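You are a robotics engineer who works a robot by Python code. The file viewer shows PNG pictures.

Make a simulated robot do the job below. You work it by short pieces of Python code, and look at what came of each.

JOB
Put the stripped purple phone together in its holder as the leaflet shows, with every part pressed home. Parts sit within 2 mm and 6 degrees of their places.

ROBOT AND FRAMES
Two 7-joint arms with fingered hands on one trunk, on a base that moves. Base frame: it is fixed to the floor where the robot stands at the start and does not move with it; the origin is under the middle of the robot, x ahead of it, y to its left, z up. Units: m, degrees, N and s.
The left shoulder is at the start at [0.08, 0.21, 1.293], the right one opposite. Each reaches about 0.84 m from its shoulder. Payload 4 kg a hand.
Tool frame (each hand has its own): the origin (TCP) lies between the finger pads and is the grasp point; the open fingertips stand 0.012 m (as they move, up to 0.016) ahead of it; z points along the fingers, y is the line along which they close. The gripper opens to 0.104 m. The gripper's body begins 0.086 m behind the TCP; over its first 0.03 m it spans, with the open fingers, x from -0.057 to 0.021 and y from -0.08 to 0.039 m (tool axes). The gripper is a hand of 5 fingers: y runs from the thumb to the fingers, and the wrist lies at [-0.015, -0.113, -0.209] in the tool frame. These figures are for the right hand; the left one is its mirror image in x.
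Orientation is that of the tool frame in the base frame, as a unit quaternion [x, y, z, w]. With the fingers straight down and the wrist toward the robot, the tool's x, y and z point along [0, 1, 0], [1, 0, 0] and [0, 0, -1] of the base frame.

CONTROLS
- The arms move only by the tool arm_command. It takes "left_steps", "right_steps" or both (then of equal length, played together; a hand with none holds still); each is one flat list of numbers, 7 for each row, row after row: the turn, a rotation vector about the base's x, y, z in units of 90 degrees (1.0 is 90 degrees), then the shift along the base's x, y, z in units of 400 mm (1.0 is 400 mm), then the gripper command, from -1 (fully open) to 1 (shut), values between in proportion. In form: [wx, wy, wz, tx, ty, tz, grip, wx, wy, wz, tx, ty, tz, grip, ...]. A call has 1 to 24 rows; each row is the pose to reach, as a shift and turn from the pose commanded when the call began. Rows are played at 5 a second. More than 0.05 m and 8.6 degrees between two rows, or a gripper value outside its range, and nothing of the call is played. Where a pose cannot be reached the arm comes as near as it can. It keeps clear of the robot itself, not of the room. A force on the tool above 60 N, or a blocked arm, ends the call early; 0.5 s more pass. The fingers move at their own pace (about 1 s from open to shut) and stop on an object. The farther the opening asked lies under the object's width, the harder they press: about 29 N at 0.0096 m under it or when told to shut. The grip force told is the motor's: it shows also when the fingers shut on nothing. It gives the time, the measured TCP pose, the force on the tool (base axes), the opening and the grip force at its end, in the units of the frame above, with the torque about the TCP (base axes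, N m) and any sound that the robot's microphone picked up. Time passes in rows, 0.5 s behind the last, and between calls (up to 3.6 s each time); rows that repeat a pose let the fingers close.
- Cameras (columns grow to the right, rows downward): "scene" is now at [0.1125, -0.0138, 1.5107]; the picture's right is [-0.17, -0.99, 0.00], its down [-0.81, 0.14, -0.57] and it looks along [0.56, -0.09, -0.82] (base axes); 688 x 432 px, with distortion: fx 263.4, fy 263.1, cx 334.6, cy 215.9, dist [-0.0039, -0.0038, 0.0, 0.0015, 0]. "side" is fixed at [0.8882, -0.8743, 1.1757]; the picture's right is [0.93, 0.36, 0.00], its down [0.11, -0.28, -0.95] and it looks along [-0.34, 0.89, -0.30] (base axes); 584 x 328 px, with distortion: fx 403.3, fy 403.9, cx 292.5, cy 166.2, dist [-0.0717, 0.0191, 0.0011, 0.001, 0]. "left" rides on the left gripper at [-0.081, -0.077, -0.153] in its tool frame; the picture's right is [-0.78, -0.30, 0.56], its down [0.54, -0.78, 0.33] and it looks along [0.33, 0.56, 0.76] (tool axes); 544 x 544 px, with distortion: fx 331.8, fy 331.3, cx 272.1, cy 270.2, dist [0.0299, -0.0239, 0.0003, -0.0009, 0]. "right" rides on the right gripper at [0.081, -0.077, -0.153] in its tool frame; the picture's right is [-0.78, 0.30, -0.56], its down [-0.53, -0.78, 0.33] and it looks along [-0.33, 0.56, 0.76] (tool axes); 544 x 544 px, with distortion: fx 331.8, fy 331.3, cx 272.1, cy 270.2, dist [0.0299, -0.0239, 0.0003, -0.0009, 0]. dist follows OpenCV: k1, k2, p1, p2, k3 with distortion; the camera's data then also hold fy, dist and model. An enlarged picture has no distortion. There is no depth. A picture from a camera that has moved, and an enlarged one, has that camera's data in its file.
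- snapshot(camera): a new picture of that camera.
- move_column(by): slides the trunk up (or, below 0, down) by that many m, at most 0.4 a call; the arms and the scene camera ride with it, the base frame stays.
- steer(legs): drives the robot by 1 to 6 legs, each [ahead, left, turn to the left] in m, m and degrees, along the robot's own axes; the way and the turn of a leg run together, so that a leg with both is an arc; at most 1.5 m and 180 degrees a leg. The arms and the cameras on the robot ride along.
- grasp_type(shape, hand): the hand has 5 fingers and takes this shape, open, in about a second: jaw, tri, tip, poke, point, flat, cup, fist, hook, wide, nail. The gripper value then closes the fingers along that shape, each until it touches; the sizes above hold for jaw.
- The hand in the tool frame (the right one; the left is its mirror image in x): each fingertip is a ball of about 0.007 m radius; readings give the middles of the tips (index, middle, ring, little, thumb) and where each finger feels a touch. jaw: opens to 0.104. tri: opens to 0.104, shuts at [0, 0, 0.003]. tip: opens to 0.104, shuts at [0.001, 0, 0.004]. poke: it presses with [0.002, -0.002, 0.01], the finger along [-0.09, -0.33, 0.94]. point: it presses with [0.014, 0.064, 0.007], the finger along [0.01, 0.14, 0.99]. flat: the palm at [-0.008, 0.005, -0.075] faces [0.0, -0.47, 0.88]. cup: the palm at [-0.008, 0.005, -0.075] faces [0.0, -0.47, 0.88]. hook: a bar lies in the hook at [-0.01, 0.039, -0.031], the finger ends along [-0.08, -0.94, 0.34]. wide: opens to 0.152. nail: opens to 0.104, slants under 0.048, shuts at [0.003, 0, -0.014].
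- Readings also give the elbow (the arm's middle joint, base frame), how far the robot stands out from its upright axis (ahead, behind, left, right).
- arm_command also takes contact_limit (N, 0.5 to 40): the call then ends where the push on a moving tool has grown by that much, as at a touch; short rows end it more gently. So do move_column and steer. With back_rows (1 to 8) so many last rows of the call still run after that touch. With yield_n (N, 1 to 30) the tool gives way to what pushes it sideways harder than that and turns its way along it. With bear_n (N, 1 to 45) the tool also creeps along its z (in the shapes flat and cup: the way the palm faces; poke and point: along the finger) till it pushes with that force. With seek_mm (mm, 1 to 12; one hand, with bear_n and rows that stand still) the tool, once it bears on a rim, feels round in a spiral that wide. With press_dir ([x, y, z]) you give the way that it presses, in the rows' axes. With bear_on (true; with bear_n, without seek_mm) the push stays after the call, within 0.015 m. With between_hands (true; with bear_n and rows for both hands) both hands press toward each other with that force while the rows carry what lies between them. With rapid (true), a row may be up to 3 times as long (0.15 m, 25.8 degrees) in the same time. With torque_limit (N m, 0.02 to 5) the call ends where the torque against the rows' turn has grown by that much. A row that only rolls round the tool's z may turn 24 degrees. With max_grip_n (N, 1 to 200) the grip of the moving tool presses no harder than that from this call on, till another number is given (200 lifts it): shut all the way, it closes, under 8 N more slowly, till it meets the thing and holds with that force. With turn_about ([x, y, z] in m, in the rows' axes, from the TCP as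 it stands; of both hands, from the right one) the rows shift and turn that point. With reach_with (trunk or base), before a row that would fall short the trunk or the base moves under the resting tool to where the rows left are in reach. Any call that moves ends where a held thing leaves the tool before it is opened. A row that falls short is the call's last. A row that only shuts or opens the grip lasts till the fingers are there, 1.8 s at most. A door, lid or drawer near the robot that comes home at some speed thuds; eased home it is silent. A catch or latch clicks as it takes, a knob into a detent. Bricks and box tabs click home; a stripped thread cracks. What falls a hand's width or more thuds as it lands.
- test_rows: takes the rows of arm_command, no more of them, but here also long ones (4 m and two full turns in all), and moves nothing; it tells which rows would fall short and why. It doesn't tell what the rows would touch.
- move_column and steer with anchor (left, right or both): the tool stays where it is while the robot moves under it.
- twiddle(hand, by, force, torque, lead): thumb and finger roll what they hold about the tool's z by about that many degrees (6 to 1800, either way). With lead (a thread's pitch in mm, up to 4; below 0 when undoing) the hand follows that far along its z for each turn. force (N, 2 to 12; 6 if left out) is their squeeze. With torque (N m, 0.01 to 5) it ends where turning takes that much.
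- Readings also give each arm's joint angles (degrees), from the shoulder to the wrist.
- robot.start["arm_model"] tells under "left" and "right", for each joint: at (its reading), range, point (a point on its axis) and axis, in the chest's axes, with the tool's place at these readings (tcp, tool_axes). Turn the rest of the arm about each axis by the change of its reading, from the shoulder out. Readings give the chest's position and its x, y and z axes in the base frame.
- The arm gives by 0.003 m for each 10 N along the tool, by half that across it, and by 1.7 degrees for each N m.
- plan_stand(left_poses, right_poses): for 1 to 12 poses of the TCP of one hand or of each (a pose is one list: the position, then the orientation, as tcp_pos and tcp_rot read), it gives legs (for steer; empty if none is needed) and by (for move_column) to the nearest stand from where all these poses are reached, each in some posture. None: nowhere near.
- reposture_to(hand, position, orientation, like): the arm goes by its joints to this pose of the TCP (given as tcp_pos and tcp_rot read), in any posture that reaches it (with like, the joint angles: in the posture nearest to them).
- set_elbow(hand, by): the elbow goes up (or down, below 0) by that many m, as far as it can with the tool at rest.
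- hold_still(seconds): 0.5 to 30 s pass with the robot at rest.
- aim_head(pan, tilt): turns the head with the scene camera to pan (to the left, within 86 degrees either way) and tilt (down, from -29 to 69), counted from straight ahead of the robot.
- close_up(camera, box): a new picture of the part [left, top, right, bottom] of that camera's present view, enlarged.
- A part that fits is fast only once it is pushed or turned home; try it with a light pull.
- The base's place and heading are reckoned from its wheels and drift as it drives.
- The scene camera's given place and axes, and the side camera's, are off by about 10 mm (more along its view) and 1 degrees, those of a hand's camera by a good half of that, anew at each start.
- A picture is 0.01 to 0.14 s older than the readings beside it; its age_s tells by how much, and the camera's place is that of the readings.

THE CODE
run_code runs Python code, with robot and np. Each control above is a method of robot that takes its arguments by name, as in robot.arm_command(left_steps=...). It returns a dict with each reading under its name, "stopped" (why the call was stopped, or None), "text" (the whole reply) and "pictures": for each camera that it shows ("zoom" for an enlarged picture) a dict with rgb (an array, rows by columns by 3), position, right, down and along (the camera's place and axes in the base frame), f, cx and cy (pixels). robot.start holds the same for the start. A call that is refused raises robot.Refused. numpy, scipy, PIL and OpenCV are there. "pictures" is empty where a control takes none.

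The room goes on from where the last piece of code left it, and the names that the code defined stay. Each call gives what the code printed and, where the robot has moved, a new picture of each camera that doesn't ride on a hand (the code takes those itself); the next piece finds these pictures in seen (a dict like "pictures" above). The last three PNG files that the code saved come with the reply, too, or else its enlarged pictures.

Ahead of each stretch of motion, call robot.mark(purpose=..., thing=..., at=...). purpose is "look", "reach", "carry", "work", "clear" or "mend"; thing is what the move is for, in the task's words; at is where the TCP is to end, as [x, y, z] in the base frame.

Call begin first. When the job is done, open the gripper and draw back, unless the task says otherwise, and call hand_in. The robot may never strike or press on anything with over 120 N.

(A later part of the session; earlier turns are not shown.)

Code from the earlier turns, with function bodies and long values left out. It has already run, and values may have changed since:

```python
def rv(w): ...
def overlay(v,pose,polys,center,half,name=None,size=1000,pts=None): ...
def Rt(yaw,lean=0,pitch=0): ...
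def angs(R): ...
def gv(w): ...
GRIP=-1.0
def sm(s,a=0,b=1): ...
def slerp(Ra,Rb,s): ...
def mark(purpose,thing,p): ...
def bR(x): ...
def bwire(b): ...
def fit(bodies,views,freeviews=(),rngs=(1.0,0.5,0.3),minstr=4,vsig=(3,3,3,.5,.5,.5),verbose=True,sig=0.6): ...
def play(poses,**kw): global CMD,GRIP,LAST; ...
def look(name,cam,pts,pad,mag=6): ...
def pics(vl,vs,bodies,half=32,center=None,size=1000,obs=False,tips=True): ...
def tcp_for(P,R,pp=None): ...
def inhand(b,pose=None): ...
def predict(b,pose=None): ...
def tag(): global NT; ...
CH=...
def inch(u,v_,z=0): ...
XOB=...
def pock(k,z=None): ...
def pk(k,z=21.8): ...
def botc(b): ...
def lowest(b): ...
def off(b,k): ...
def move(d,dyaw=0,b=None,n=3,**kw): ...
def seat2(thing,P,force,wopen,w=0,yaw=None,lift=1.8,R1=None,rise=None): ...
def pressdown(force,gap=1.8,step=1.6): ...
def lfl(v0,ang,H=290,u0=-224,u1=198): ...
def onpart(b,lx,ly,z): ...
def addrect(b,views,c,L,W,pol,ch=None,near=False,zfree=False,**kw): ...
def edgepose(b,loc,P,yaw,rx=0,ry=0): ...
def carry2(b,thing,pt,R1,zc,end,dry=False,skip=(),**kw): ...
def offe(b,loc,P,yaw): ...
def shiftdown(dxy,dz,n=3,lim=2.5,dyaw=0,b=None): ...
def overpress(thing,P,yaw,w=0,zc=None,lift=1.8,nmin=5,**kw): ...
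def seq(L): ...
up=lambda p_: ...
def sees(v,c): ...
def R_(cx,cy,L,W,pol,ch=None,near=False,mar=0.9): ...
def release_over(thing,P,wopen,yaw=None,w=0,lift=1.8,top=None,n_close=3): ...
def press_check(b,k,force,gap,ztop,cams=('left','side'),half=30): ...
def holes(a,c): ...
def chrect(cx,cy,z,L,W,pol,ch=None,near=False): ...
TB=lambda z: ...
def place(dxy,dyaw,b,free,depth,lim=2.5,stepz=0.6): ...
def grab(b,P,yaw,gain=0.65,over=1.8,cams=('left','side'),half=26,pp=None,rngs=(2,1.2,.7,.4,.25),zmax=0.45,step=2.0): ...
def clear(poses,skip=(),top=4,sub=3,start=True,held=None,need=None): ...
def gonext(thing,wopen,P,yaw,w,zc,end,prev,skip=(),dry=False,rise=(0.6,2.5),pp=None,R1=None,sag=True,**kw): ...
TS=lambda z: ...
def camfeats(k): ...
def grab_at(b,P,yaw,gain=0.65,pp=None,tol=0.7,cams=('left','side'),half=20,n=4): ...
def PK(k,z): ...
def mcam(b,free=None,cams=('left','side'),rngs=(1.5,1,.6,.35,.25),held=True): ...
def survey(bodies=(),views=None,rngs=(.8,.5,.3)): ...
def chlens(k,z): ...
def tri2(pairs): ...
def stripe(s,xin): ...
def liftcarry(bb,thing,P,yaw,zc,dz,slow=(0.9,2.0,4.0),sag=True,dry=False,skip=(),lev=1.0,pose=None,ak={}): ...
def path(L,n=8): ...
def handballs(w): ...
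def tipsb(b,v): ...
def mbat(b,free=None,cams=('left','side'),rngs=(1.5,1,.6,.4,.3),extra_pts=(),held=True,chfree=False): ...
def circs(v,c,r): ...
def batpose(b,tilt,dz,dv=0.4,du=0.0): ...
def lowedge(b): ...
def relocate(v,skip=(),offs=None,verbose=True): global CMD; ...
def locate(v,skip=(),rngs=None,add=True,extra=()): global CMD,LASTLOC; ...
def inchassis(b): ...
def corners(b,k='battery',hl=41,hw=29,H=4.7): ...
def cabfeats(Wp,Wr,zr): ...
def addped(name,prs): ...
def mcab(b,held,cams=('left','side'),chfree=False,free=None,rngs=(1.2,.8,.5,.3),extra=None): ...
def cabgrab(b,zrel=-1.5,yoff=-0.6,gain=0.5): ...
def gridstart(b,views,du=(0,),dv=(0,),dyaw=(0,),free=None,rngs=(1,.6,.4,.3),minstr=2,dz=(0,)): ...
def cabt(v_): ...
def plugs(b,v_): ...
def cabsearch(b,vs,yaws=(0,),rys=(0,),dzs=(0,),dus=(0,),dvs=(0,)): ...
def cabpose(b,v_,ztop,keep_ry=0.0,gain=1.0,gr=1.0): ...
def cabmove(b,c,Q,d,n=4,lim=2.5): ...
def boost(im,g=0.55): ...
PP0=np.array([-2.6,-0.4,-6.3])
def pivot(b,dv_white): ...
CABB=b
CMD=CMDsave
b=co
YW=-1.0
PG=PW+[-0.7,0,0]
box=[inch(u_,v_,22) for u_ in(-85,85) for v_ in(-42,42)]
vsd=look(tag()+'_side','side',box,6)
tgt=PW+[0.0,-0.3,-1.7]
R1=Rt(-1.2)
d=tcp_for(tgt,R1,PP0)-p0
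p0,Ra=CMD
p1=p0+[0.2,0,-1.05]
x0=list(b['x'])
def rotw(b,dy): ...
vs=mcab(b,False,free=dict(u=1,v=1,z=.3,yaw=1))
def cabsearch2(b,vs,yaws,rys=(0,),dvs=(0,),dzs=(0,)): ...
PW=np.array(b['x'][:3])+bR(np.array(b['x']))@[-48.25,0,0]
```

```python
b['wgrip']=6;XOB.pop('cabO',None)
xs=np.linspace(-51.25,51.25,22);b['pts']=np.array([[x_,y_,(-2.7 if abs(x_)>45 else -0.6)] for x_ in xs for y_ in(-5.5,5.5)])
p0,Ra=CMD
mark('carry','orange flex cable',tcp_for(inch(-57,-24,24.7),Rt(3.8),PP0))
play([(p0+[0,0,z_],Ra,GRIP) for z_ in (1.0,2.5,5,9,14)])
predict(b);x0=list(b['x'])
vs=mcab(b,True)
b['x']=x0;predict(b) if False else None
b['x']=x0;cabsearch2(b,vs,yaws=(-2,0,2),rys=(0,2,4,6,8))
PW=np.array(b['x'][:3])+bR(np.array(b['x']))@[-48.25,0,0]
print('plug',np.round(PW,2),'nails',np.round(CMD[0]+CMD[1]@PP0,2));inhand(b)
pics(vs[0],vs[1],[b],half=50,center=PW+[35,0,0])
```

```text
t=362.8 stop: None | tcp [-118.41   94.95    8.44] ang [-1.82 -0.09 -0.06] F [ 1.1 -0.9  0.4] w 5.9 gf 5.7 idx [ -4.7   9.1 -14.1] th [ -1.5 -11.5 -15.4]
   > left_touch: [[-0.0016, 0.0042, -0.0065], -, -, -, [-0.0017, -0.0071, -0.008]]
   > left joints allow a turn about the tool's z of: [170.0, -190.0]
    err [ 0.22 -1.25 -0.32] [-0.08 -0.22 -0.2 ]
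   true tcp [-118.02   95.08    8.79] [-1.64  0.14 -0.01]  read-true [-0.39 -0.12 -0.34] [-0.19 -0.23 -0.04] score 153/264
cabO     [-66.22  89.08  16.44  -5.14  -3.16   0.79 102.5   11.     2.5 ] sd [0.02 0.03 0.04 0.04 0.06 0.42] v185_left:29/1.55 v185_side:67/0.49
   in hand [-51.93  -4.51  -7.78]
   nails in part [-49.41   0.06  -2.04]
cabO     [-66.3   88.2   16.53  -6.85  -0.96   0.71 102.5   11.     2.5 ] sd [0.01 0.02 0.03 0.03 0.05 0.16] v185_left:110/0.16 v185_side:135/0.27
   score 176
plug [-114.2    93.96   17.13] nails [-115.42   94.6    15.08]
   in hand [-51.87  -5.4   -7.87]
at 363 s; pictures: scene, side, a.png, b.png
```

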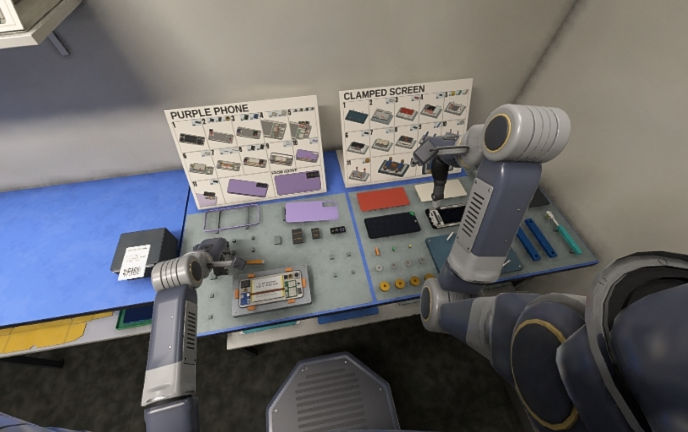

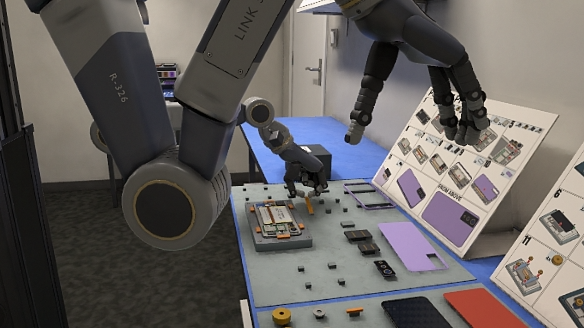

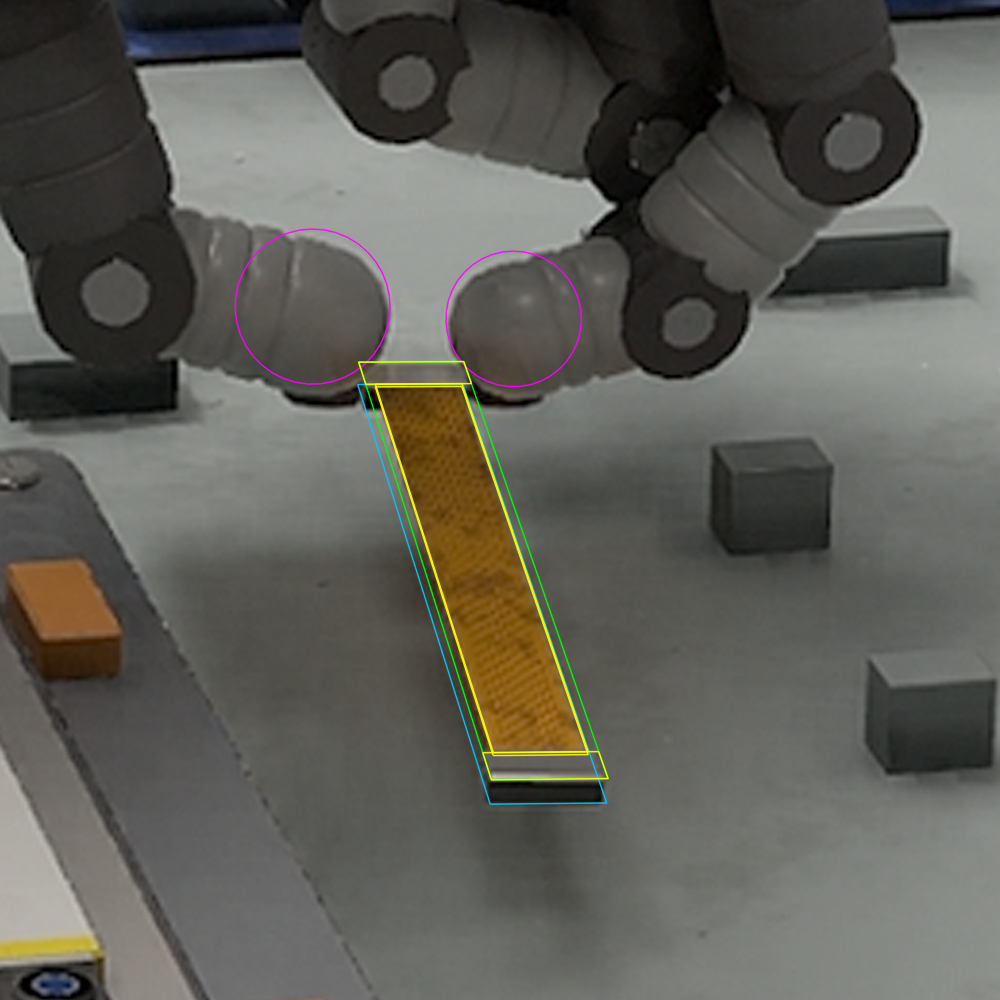

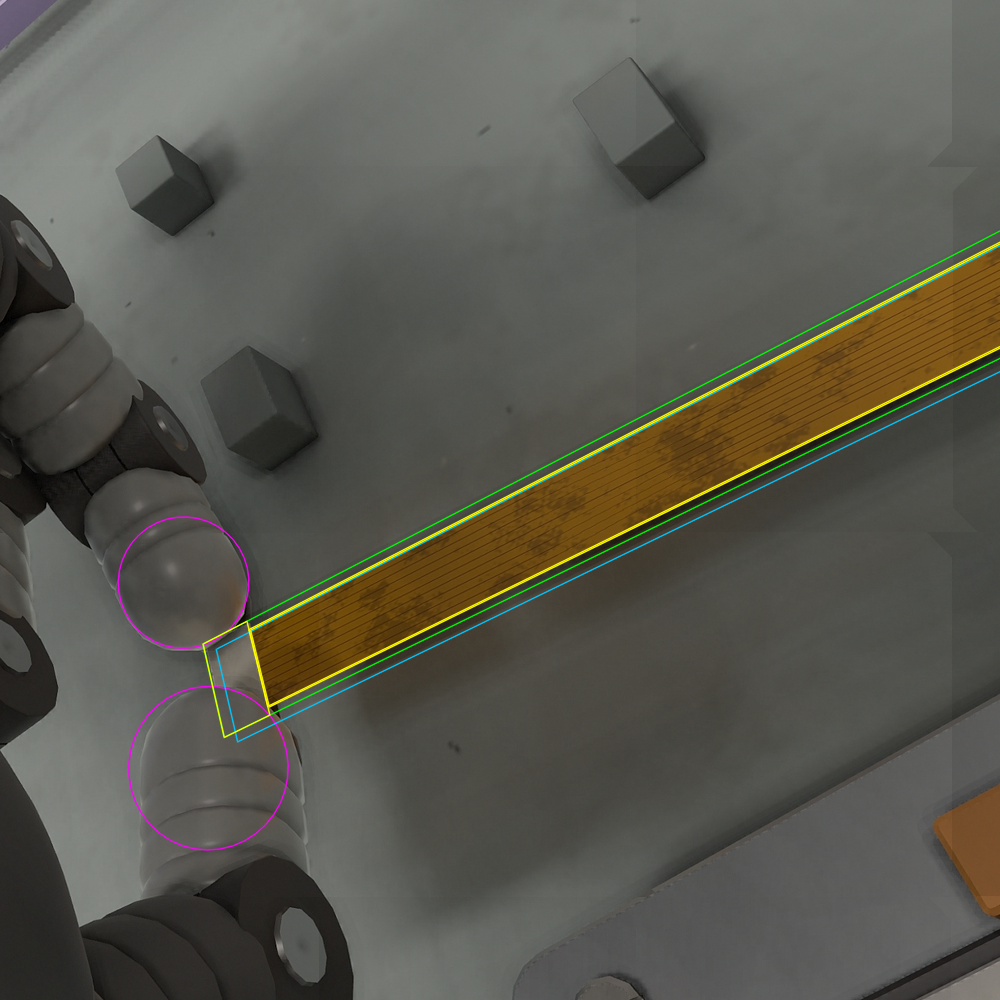

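```python
def holdpose(b,c,yaw,rx,ry):
    Rb=bR(np.array([0,0,0,yaw,rx,ry]));R_=Rb@b['hold'][1].T
    return np.array(c,float)-R_@b['hold'][0],R_
c=inch(-8.75,-24,32.0);pose=holdpose(b,c,CH['x'][3],1.8,0.3);print(np.round(pose[0],2),np.round(angs(pose[1]),2))
pts=[inch(u_,v_,22) for u_ in(-70,85) for v_ in(-42,42)]
liftcarry(b,'orange flex cable',None,0,zc=31,dz=5,slow=(),sag=False,pose=pose,ak=dict(a=0.18,b=0.95,up=0.3,dn=0.75,nmin=10))
predict(b);x0=list(b['x'])
vs=mcab(b,True,chfree=True)
b['x']=x0;predict(b) if False else None
cabsearch2(b,vs,yaws=(-3,-1.5,0,1.5),rys=(0,1.5,3),dvs=(-1.5,0,1.5));inhand(b);plugs(b,-24)
pics(vs[0],vs[1],[b],half=55,center=b['x'][:3])
```

```text
[-60.61 -23.07  23.93] [ 5.13 -0.52  2.7 ]
  to [-60.61 -23.07  23.93] [ 5.1 -0.5  2.7]
  clear: cabBP 5.1(idx@9.0), shBP 5.7(part@9.0), batP 6.1(part@9.0), mainP 6.3(part@9.0), chassis 7.1(part@9.0), subP 7.1(part@9.0)  n=10
t=365.3 stop: None | tcp [-60.25 -23.7   22.9 ] ang [ 4.88 -0.64  2.49] F [0.4 0.4 0.6] w 5.9 gf 4.7 idx [ -4.7   9.1 -14.1] th [ -1.5 -11.5 -15.4]
   > left_touch: [[-0.0016, 0.0039, -0.0066], -, -, -, [-0.0026, -0.0068, -0.0075]]
   > left joints allow a turn about the tool's z of: [110.0, -90.0]
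    err [ 0.36 -0.63 -1.03] [-0.2  -0.14 -0.25]
   true tcp [-59.7  -22.04  22.78] [ 5.   -0.43  2.43]  read-true [-0.54 -1.66  0.12] [-0.12 -0.21  0.06] score 427/840
   chassis [ 0.25 -0.26 21.85 -0.09]
cabO     [ -7.57 -23.35  30.21  -0.37   1.44   0.95 102.5   11.     2.5 ] sd [0.01 0.01 0.03 0.02 0.04 0.15] v186_left:111/0.17 v186_side:129/0.40
   in hand [-51.89  -5.53  -7.32]
   nails in part [-49.42  -0.59  -2.02]
cabO     [ -7.57 -23.35  30.21  -0.37   1.43   0.95 102.5   11.     2.5 ] sd [0.01 0.01 0.03 0.02 0.04 0.15] v186_left:111/0.17 v186_side:129/0.40
   score 161
   in hand [-51.89  -5.53  -7.32]
   plug bottoms off their connectors: sub [0.93 1.18 5.81]  main [0.91 0.75 4.21]
at 365 s; pictures: scene, side, a.png, b.png
```

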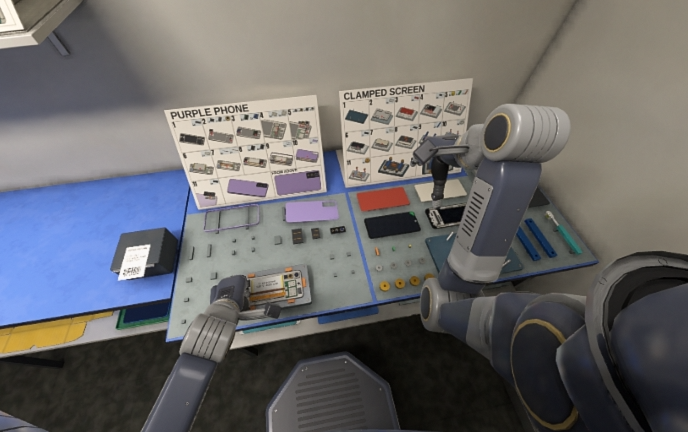

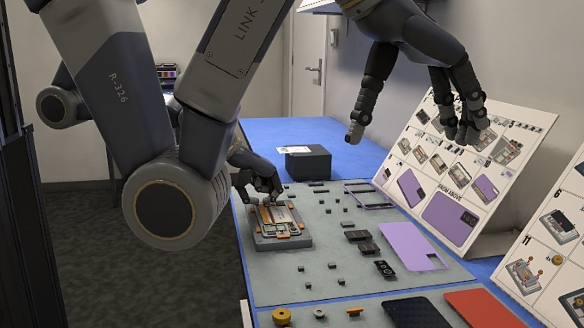

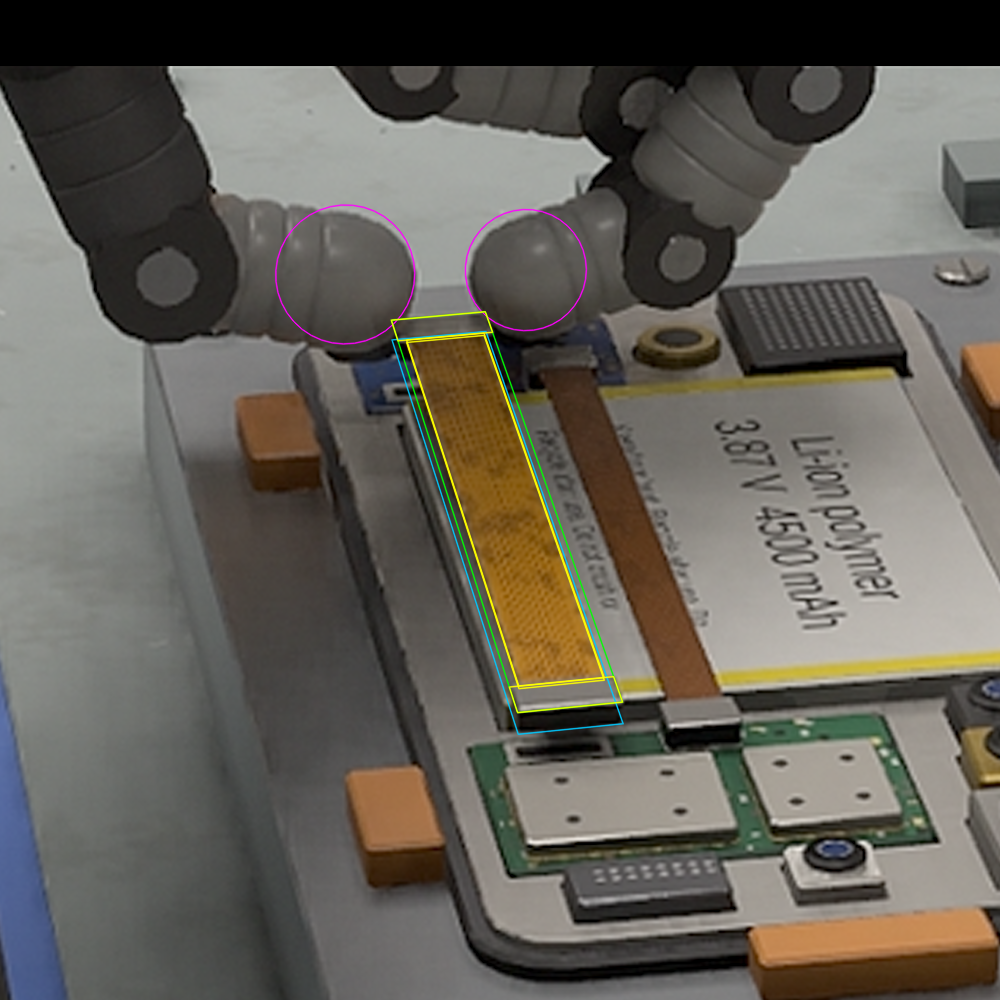

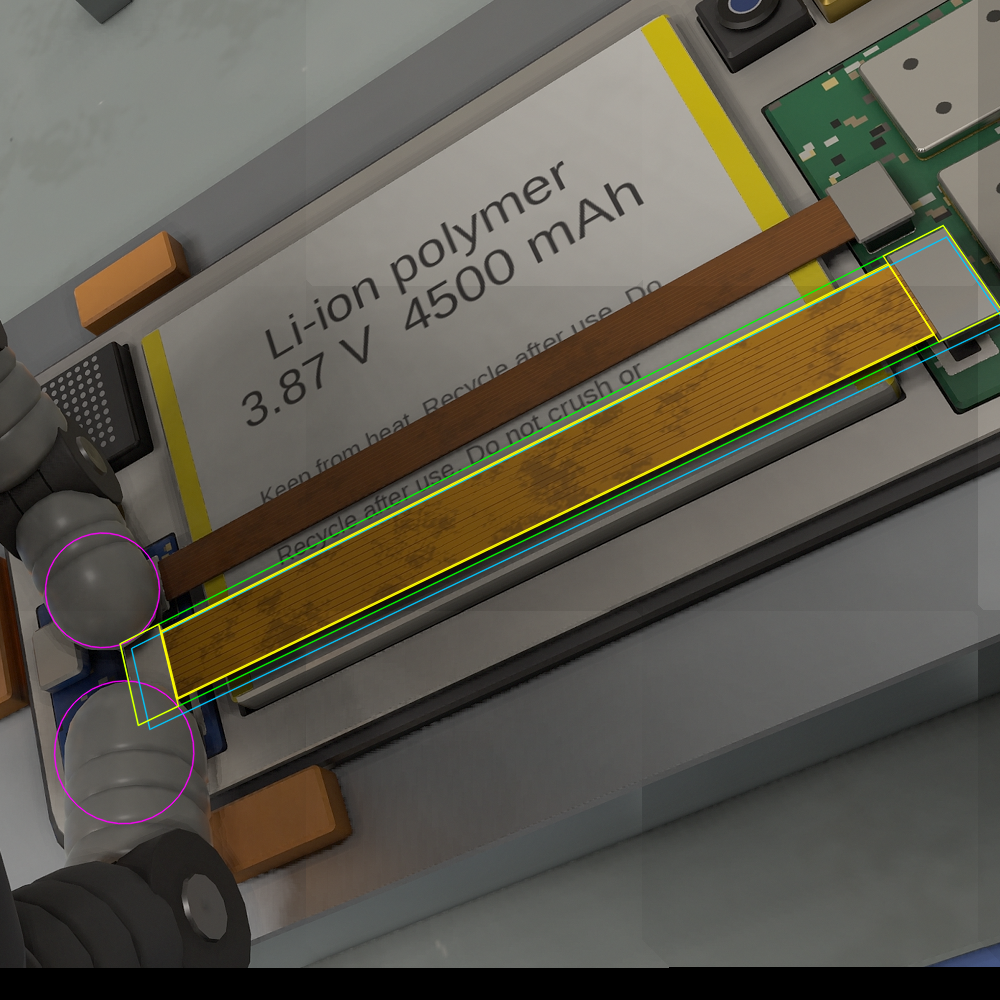

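```python
PWh=np.array(b['x'][:3])+bR(np.array(b['x']))@[-48.25,0,0]
cabmove(b,PWh,rv([0,0,0.25]),np.array([-0.92*.7,-1.18*.7,-1.6]),n=3)
vs=mcab(b,True);plugs(b,-24)
pics(vs[0],vs[1],[b],half=55,center=b['x'][:3])
```

```text
cmd [-0.64 -0.83 -1.6 ] [0.   0.   0.25]
t=366.1 stop: None | tcp [-61.25 -23.03  23.6 ] ang [ 5.5  -0.76  2.79] F [ 0.7 -0.1  1.5] w 5.9 gf 4.7 idx [ -4.7   9.1 -14.1] th [ -1.5 -11.5 -15.4]
   > left_touch: [[-0.0017, 0.0039, -0.0075], -, -, -, [-0.0028, -0.0078, -0.0079]]
   > left joints allow a turn about the tool's z of: [120.0, -90.0]
    err [-0.88 -0.15  2.45] [ 0.38 -0.31  0.25]
   true tcp [-60.65 -22.85  23.42] [ 5.52 -0.57  2.84]  read-true [-0.59 -0.18  0.17] [-0.02 -0.19 -0.04] score 434/840
cabO     [ -8.5  -23.74  30.91   0.18   1.93   0.9  102.5   11.     2.5 ] sd [0.01 0.01 0.03 0.02 0.04 0.15] v187_left:110/0.14 v187_side:136/0.13
   in hand [-51.9   -5.55  -7.25]
   nails in part [-49.43  -0.55  -2.  ]
   plug bottoms off their connectors: sub [0.   0.34 6.47]  main [-0.01  0.84  4.95]
at 366 s; pictures: scene, side, a.png, b.png
```

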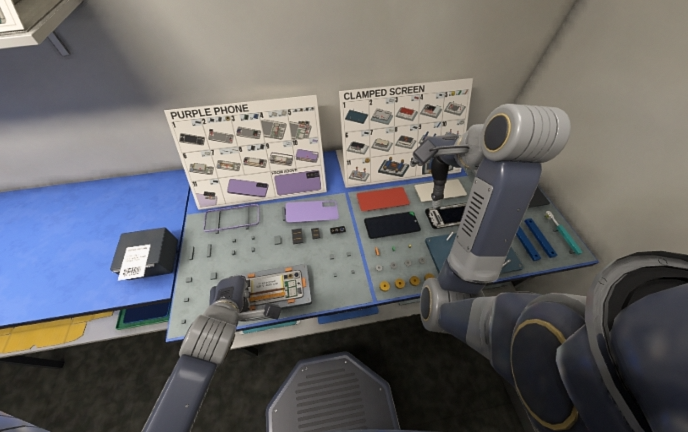

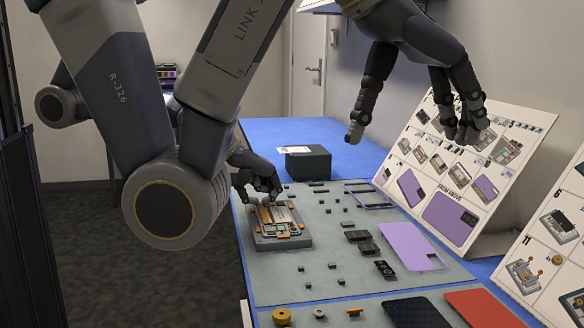

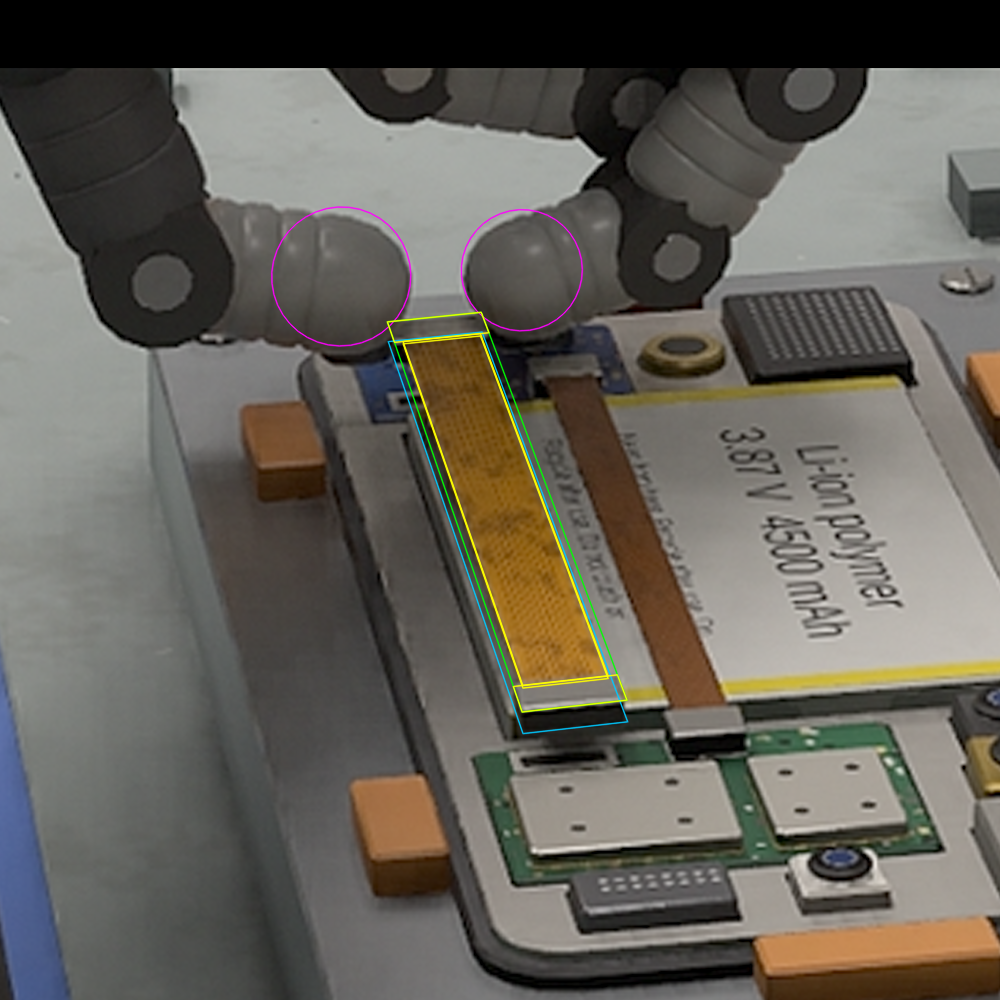

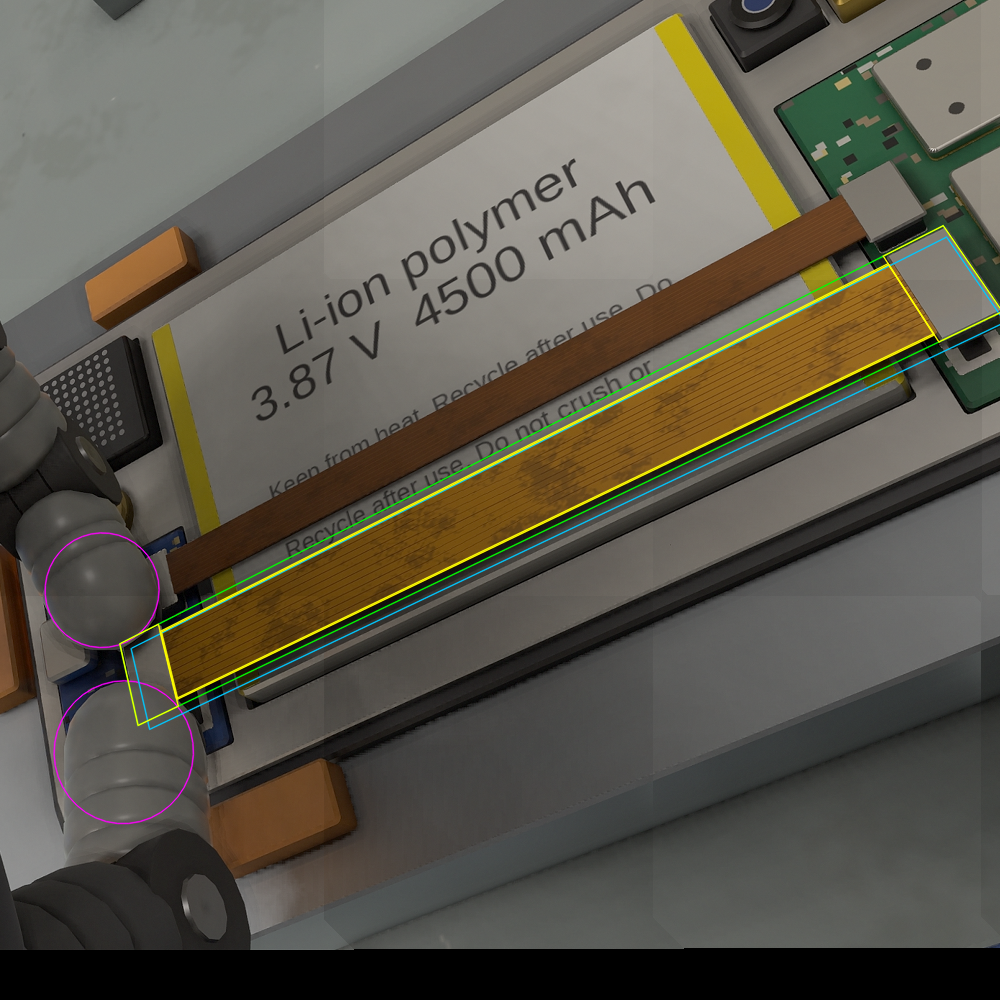

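```python
PWh=np.array(b['x'][:3])+bR(np.array(b['x']))@[-48.25,0,0]
cabmove(b,PWh,rv([0,0,-0.12]),np.array([0,-0.25,-2.0]),n=3)
vs=mcab(b,True);plugs(b,-24)
pics(vs[0],vs[1],[b],half=55,center=b['x'][:3])
```

```text
cmd [ 0.   -0.25 -2.  ] [ 0.    0.   -0.12]
t=367.0 stop: None | tcp [-61.8  -23.14  20.19] ang [ 5.5  -0.76  2.79] F [0.3 0.8 0.4] w 5.9 gf 5.5 idx [ -3.9   9.1 -13. ] th [ -1.5 -11.5 -15.4]
   > left_touch: [[-0.0017, 0.0048, -0.0079], -, -, -, [-0.0028, -0.0062, -0.0077]]
   > left joints allow a turn about the tool's z of: [120.0, -90.0]
    err [-1.15 -0.05 -1.23] [-0.03 -0.2   0.1 ]
   true tcp [-61.33 -23.05  20.4 ] [ 5.6  -0.49  2.87]  read-true [-0.47 -0.09 -0.2 ] [-0.1  -0.28 -0.08] score 369/816
cabO     [ -9.26 -23.96  28.6    0.06   1.74  -0.04 102.5   11.     2.5 ] sd [0.01 0.02 0.03 0.02 0.04 0.15] v188_left:110/0.19 v188_side:135/0.15
   in hand [-51.8   -5.58  -8.05]
   nails in part [-49.36  -0.66  -1.91]
   plug bottoms off their connectors: sub [-0.73  0.24  3.36]  main [-0.73  0.49  3.44]
at 367 s; pictures: scene, side, a.png, b.png
```

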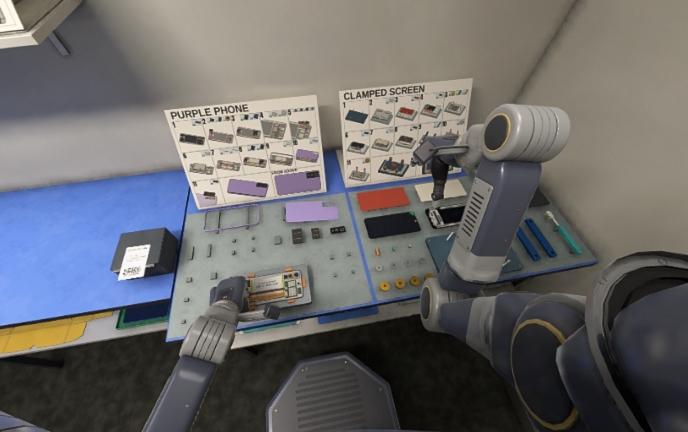

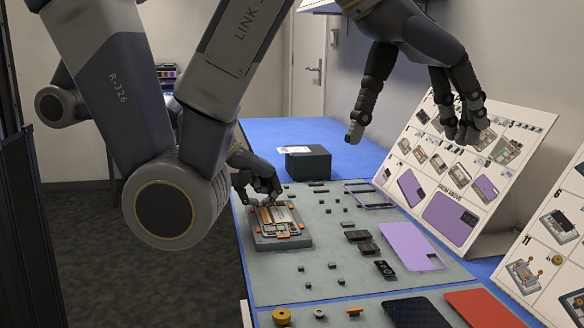

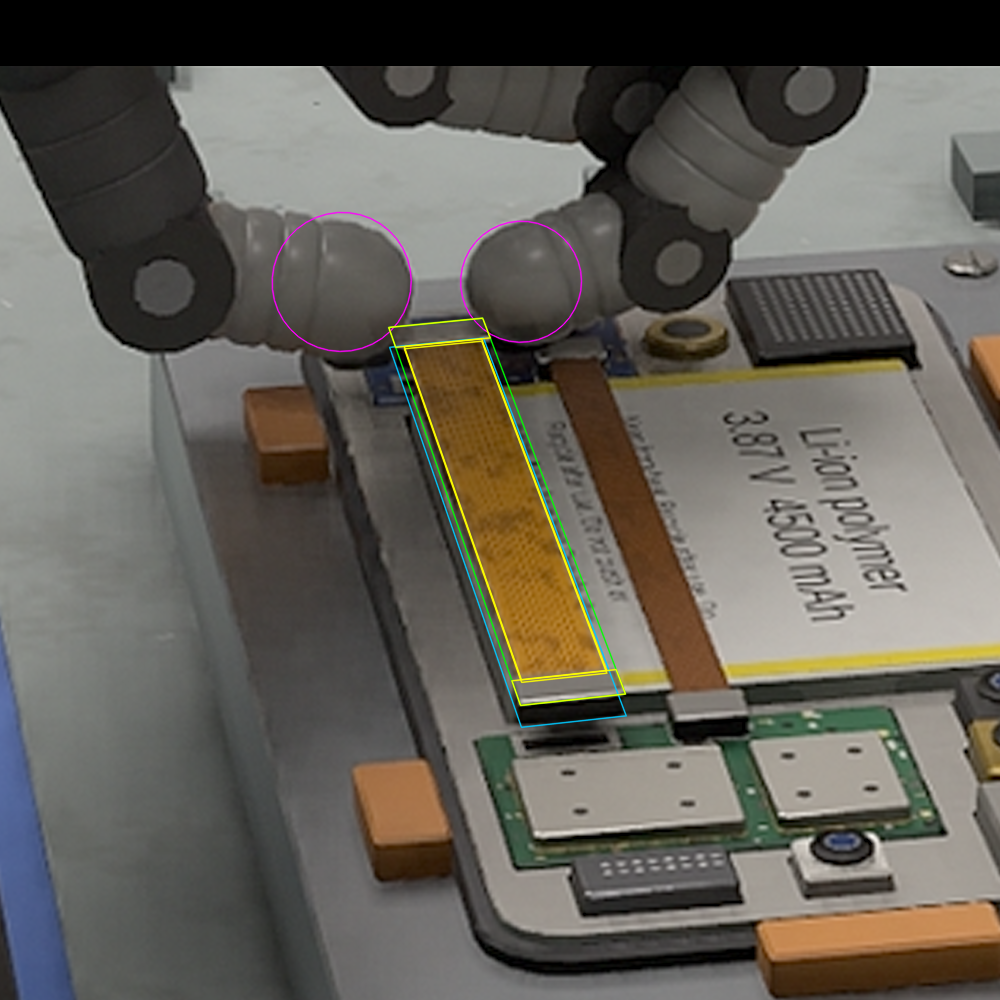

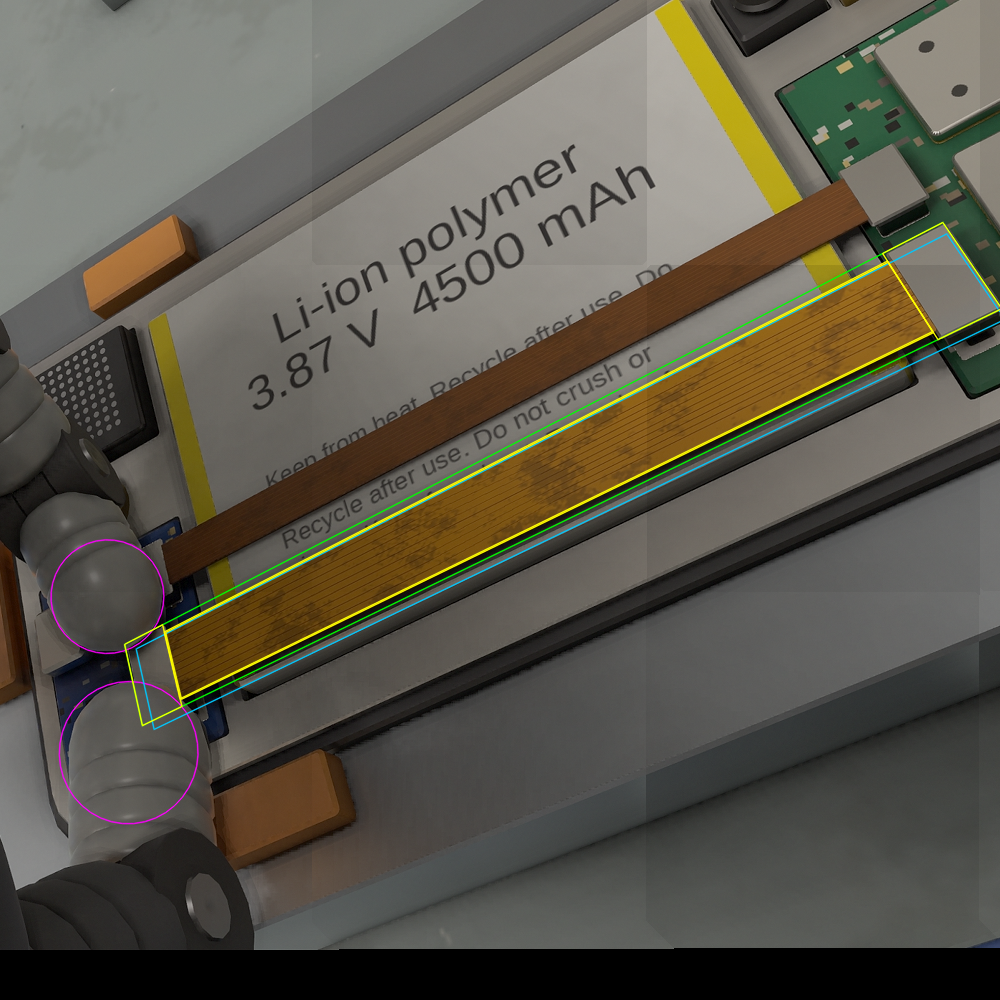

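```python
PWh=np.array(b['x'][:3])+bR(np.array(b['x']))@[-48.25,0,0]
cabmove(b,PWh,rv([0,0,-0.05]),np.array([0.5,-0.2,-1.5]),n=3,lim=2.0)
vs=mcab(b,True);plugs(b,-24)
pics(vs[0],vs[1],[b],half=55,center=b['x'][:3])
```

```text
cmd [ 0.5 -0.2 -1.5] [ 0.    0.   -0.05]
t=368.1 stop: stopped in row 3 (left hand): the force on the tool changed by as much as was asked; the commanded pose now lies on the row's line, as far along as the tool got | tcp [-62.08 -23.56  19.79] ang [ 5.54 -0.72  2.89] F [-0.3 -0.6  1.1] w 5.4 gf 5.1 idx [ -2.2  10.6 -13.7] th [ -2.2 -11.3 -15. ]
   > left_touch: [[-0.0028, 0.0059, -0.0074], -, -, -, [-0.003, -0.0054, -0.0086]]
   > left joints allow a turn about the tool's z of: [120.0, -90.0]
   > stopped in row 3 (left hand): the force on the tool changed by as much as was asked; the commanded pose now lies on the row's line, as far along as the tool got
    err [-1.25 -0.31  0.9 ] [ 0.05 -0.22 -0.  ]
   true tcp [-61.33 -23.22  19.8 ] [ 5.6  -0.49  2.89]  read-true [-0.74 -0.34 -0.01] [-0.05 -0.23 -0.  ] score 366/819
cabO     [ -8.75 -23.82  27.85  -0.15  -0.63   0.04 102.5   11.     2.5 ] sd [0.01 0.02 0.03 0.02 0.04 0.14] v189_left:102/0.28 v189_side:151/0.25
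   in hand [-52.34  -5.34  -7.88]
   nails in part [-49.87  -1.07  -1.85]
   plug bottoms off their connectors: sub [-0.22  0.45  2.68]  main [-0.22  0.34  2.62]
at 368 s; pictures: scene, side, a.png, b.png
```

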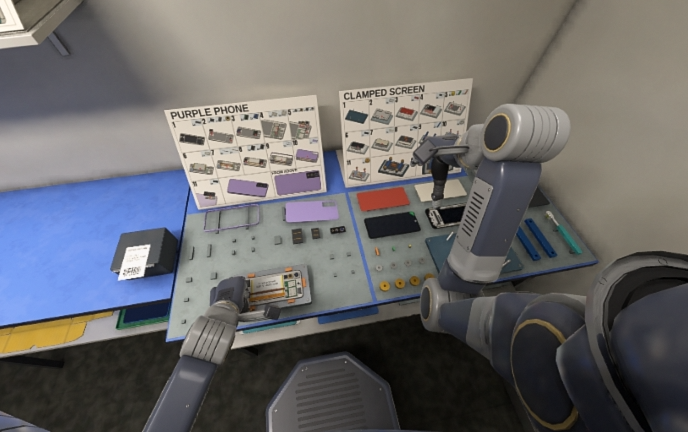

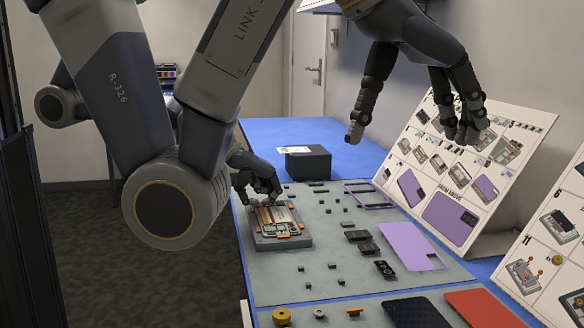

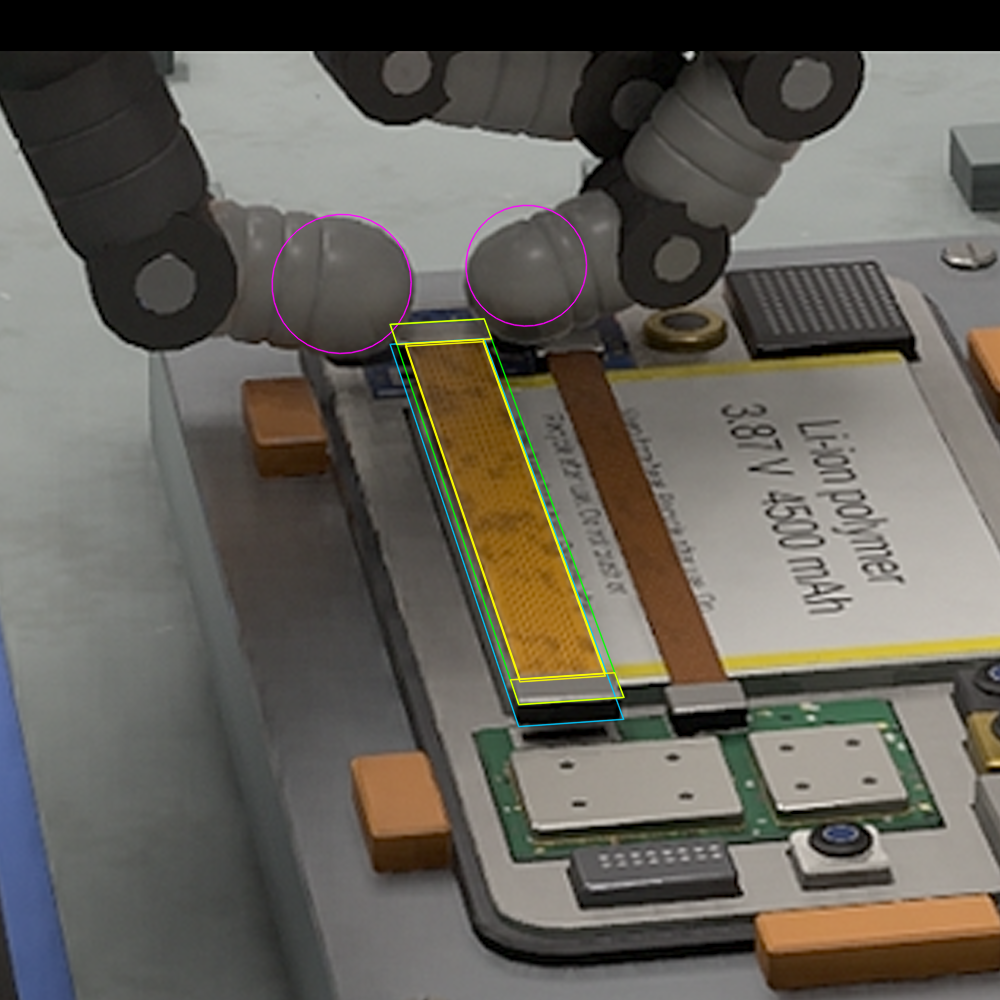

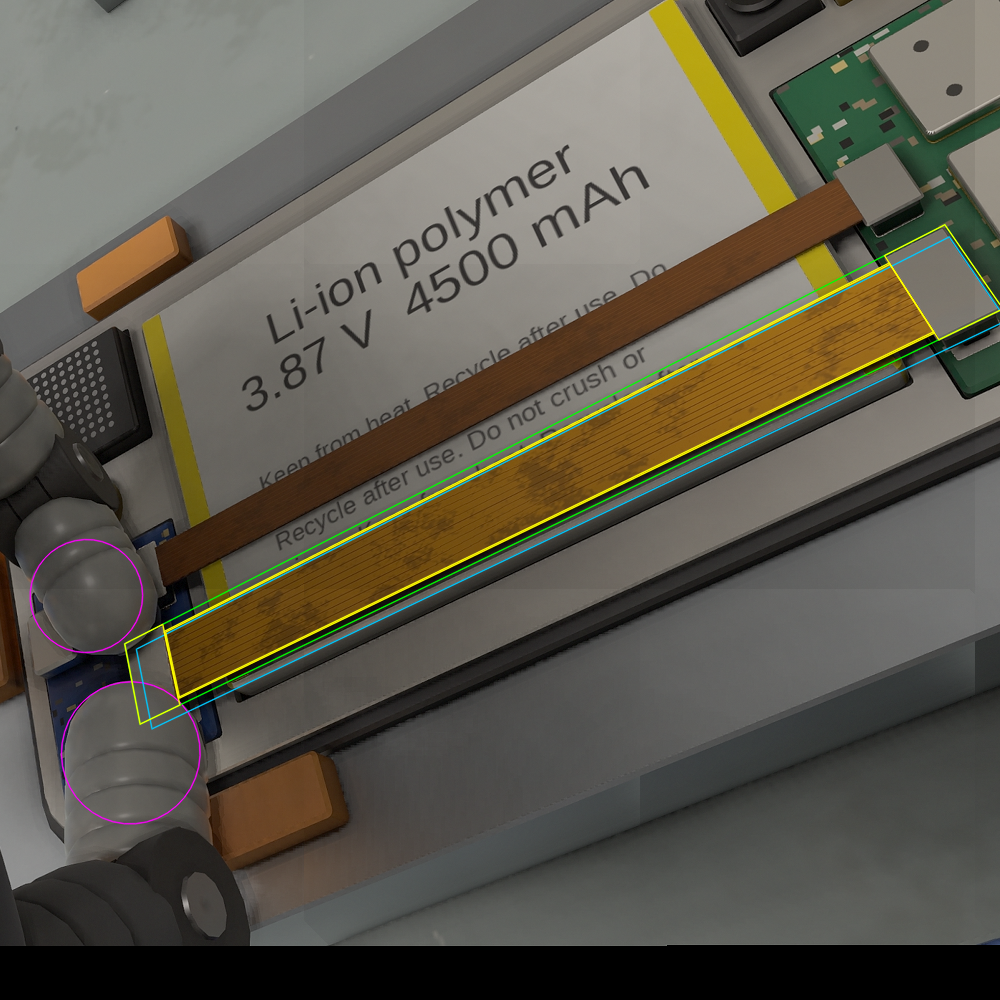

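```python
p0,Ra=CMD;g1=gv(10.0)
play([(p0+[0,-0.1,-0.5],Ra,GRIP),(p0+[0,-0.1,-0.6],Ra,g1),(p0+[0,-0.1,-0.4],Ra,g1)])
b['x'][2]-=1.0;x0=list(b['x'])
vs=mcab(b,False,free=dict(u=1,v=1,z=.7,yaw=1,ry=1,rx=1));b['x']=x0;cabsearch2(b,vs,yaws=(-1,0,1),rys=(-.7,0,.7),dvs=(-1,0,1));plugs(b,-24)
print('nails',np.round(CMD[0]+CMD[1]@PP0,2))
pics(vs[0],vs[1],[b],half=55,center=b['x'][:3])
```

```text
t=369.5 stop: None | tcp [-60.94 -23.84  18.59] ang [ 5.54 -0.72  2.89] F [-1.2 -0.2  0.8] w 9.3 gf 0.0 idx [ -2.7  12.  -13.6] th [ -2.7 -13.2 -15.4]
   > left_touch: [[-0.0062, 0.0117, -0.0071], -, -, -, -]
   > left joints allow a turn about the tool's z of: [120.0, -90.0]
    err [ 0.39 -0.52 -0.81] [ 0.02 -0.22 -0.05]
   true tcp [-60.57 -23.75  19.25] [ 5.61 -0.47  2.88]  read-true [-0.37 -0.09 -0.66] [-0.06 -0.25  0.02] score 332/810
cabO     [ -8.64 -24.02  26.4   -0.18   0.57  -0.68 102.5   11.     2.5 ] sd [0.01 0.02 0.03 0.02 0.04 0.15] v190_left:103/0.30 v190_side:164/0.14
   nails in part [-49.22  -1.44  -0.32]
cabO     [ -9.01 -23.95  26.25  -0.19   0.7   -0.7  102.5   11.     2.5 ] sd [0.01 0.02 0.03 0.02 0.04 0.15] v190_left:111/0.25 v190_side:163/0.11
   score 214
   plug bottoms off their connectors: sub [-0.44  0.42  0.46]  main [-0.45  0.24  1.64]
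nails [-57.96 -24.21  25.55]
at 370 s; pictures: scene, side, a.png, b.png
```

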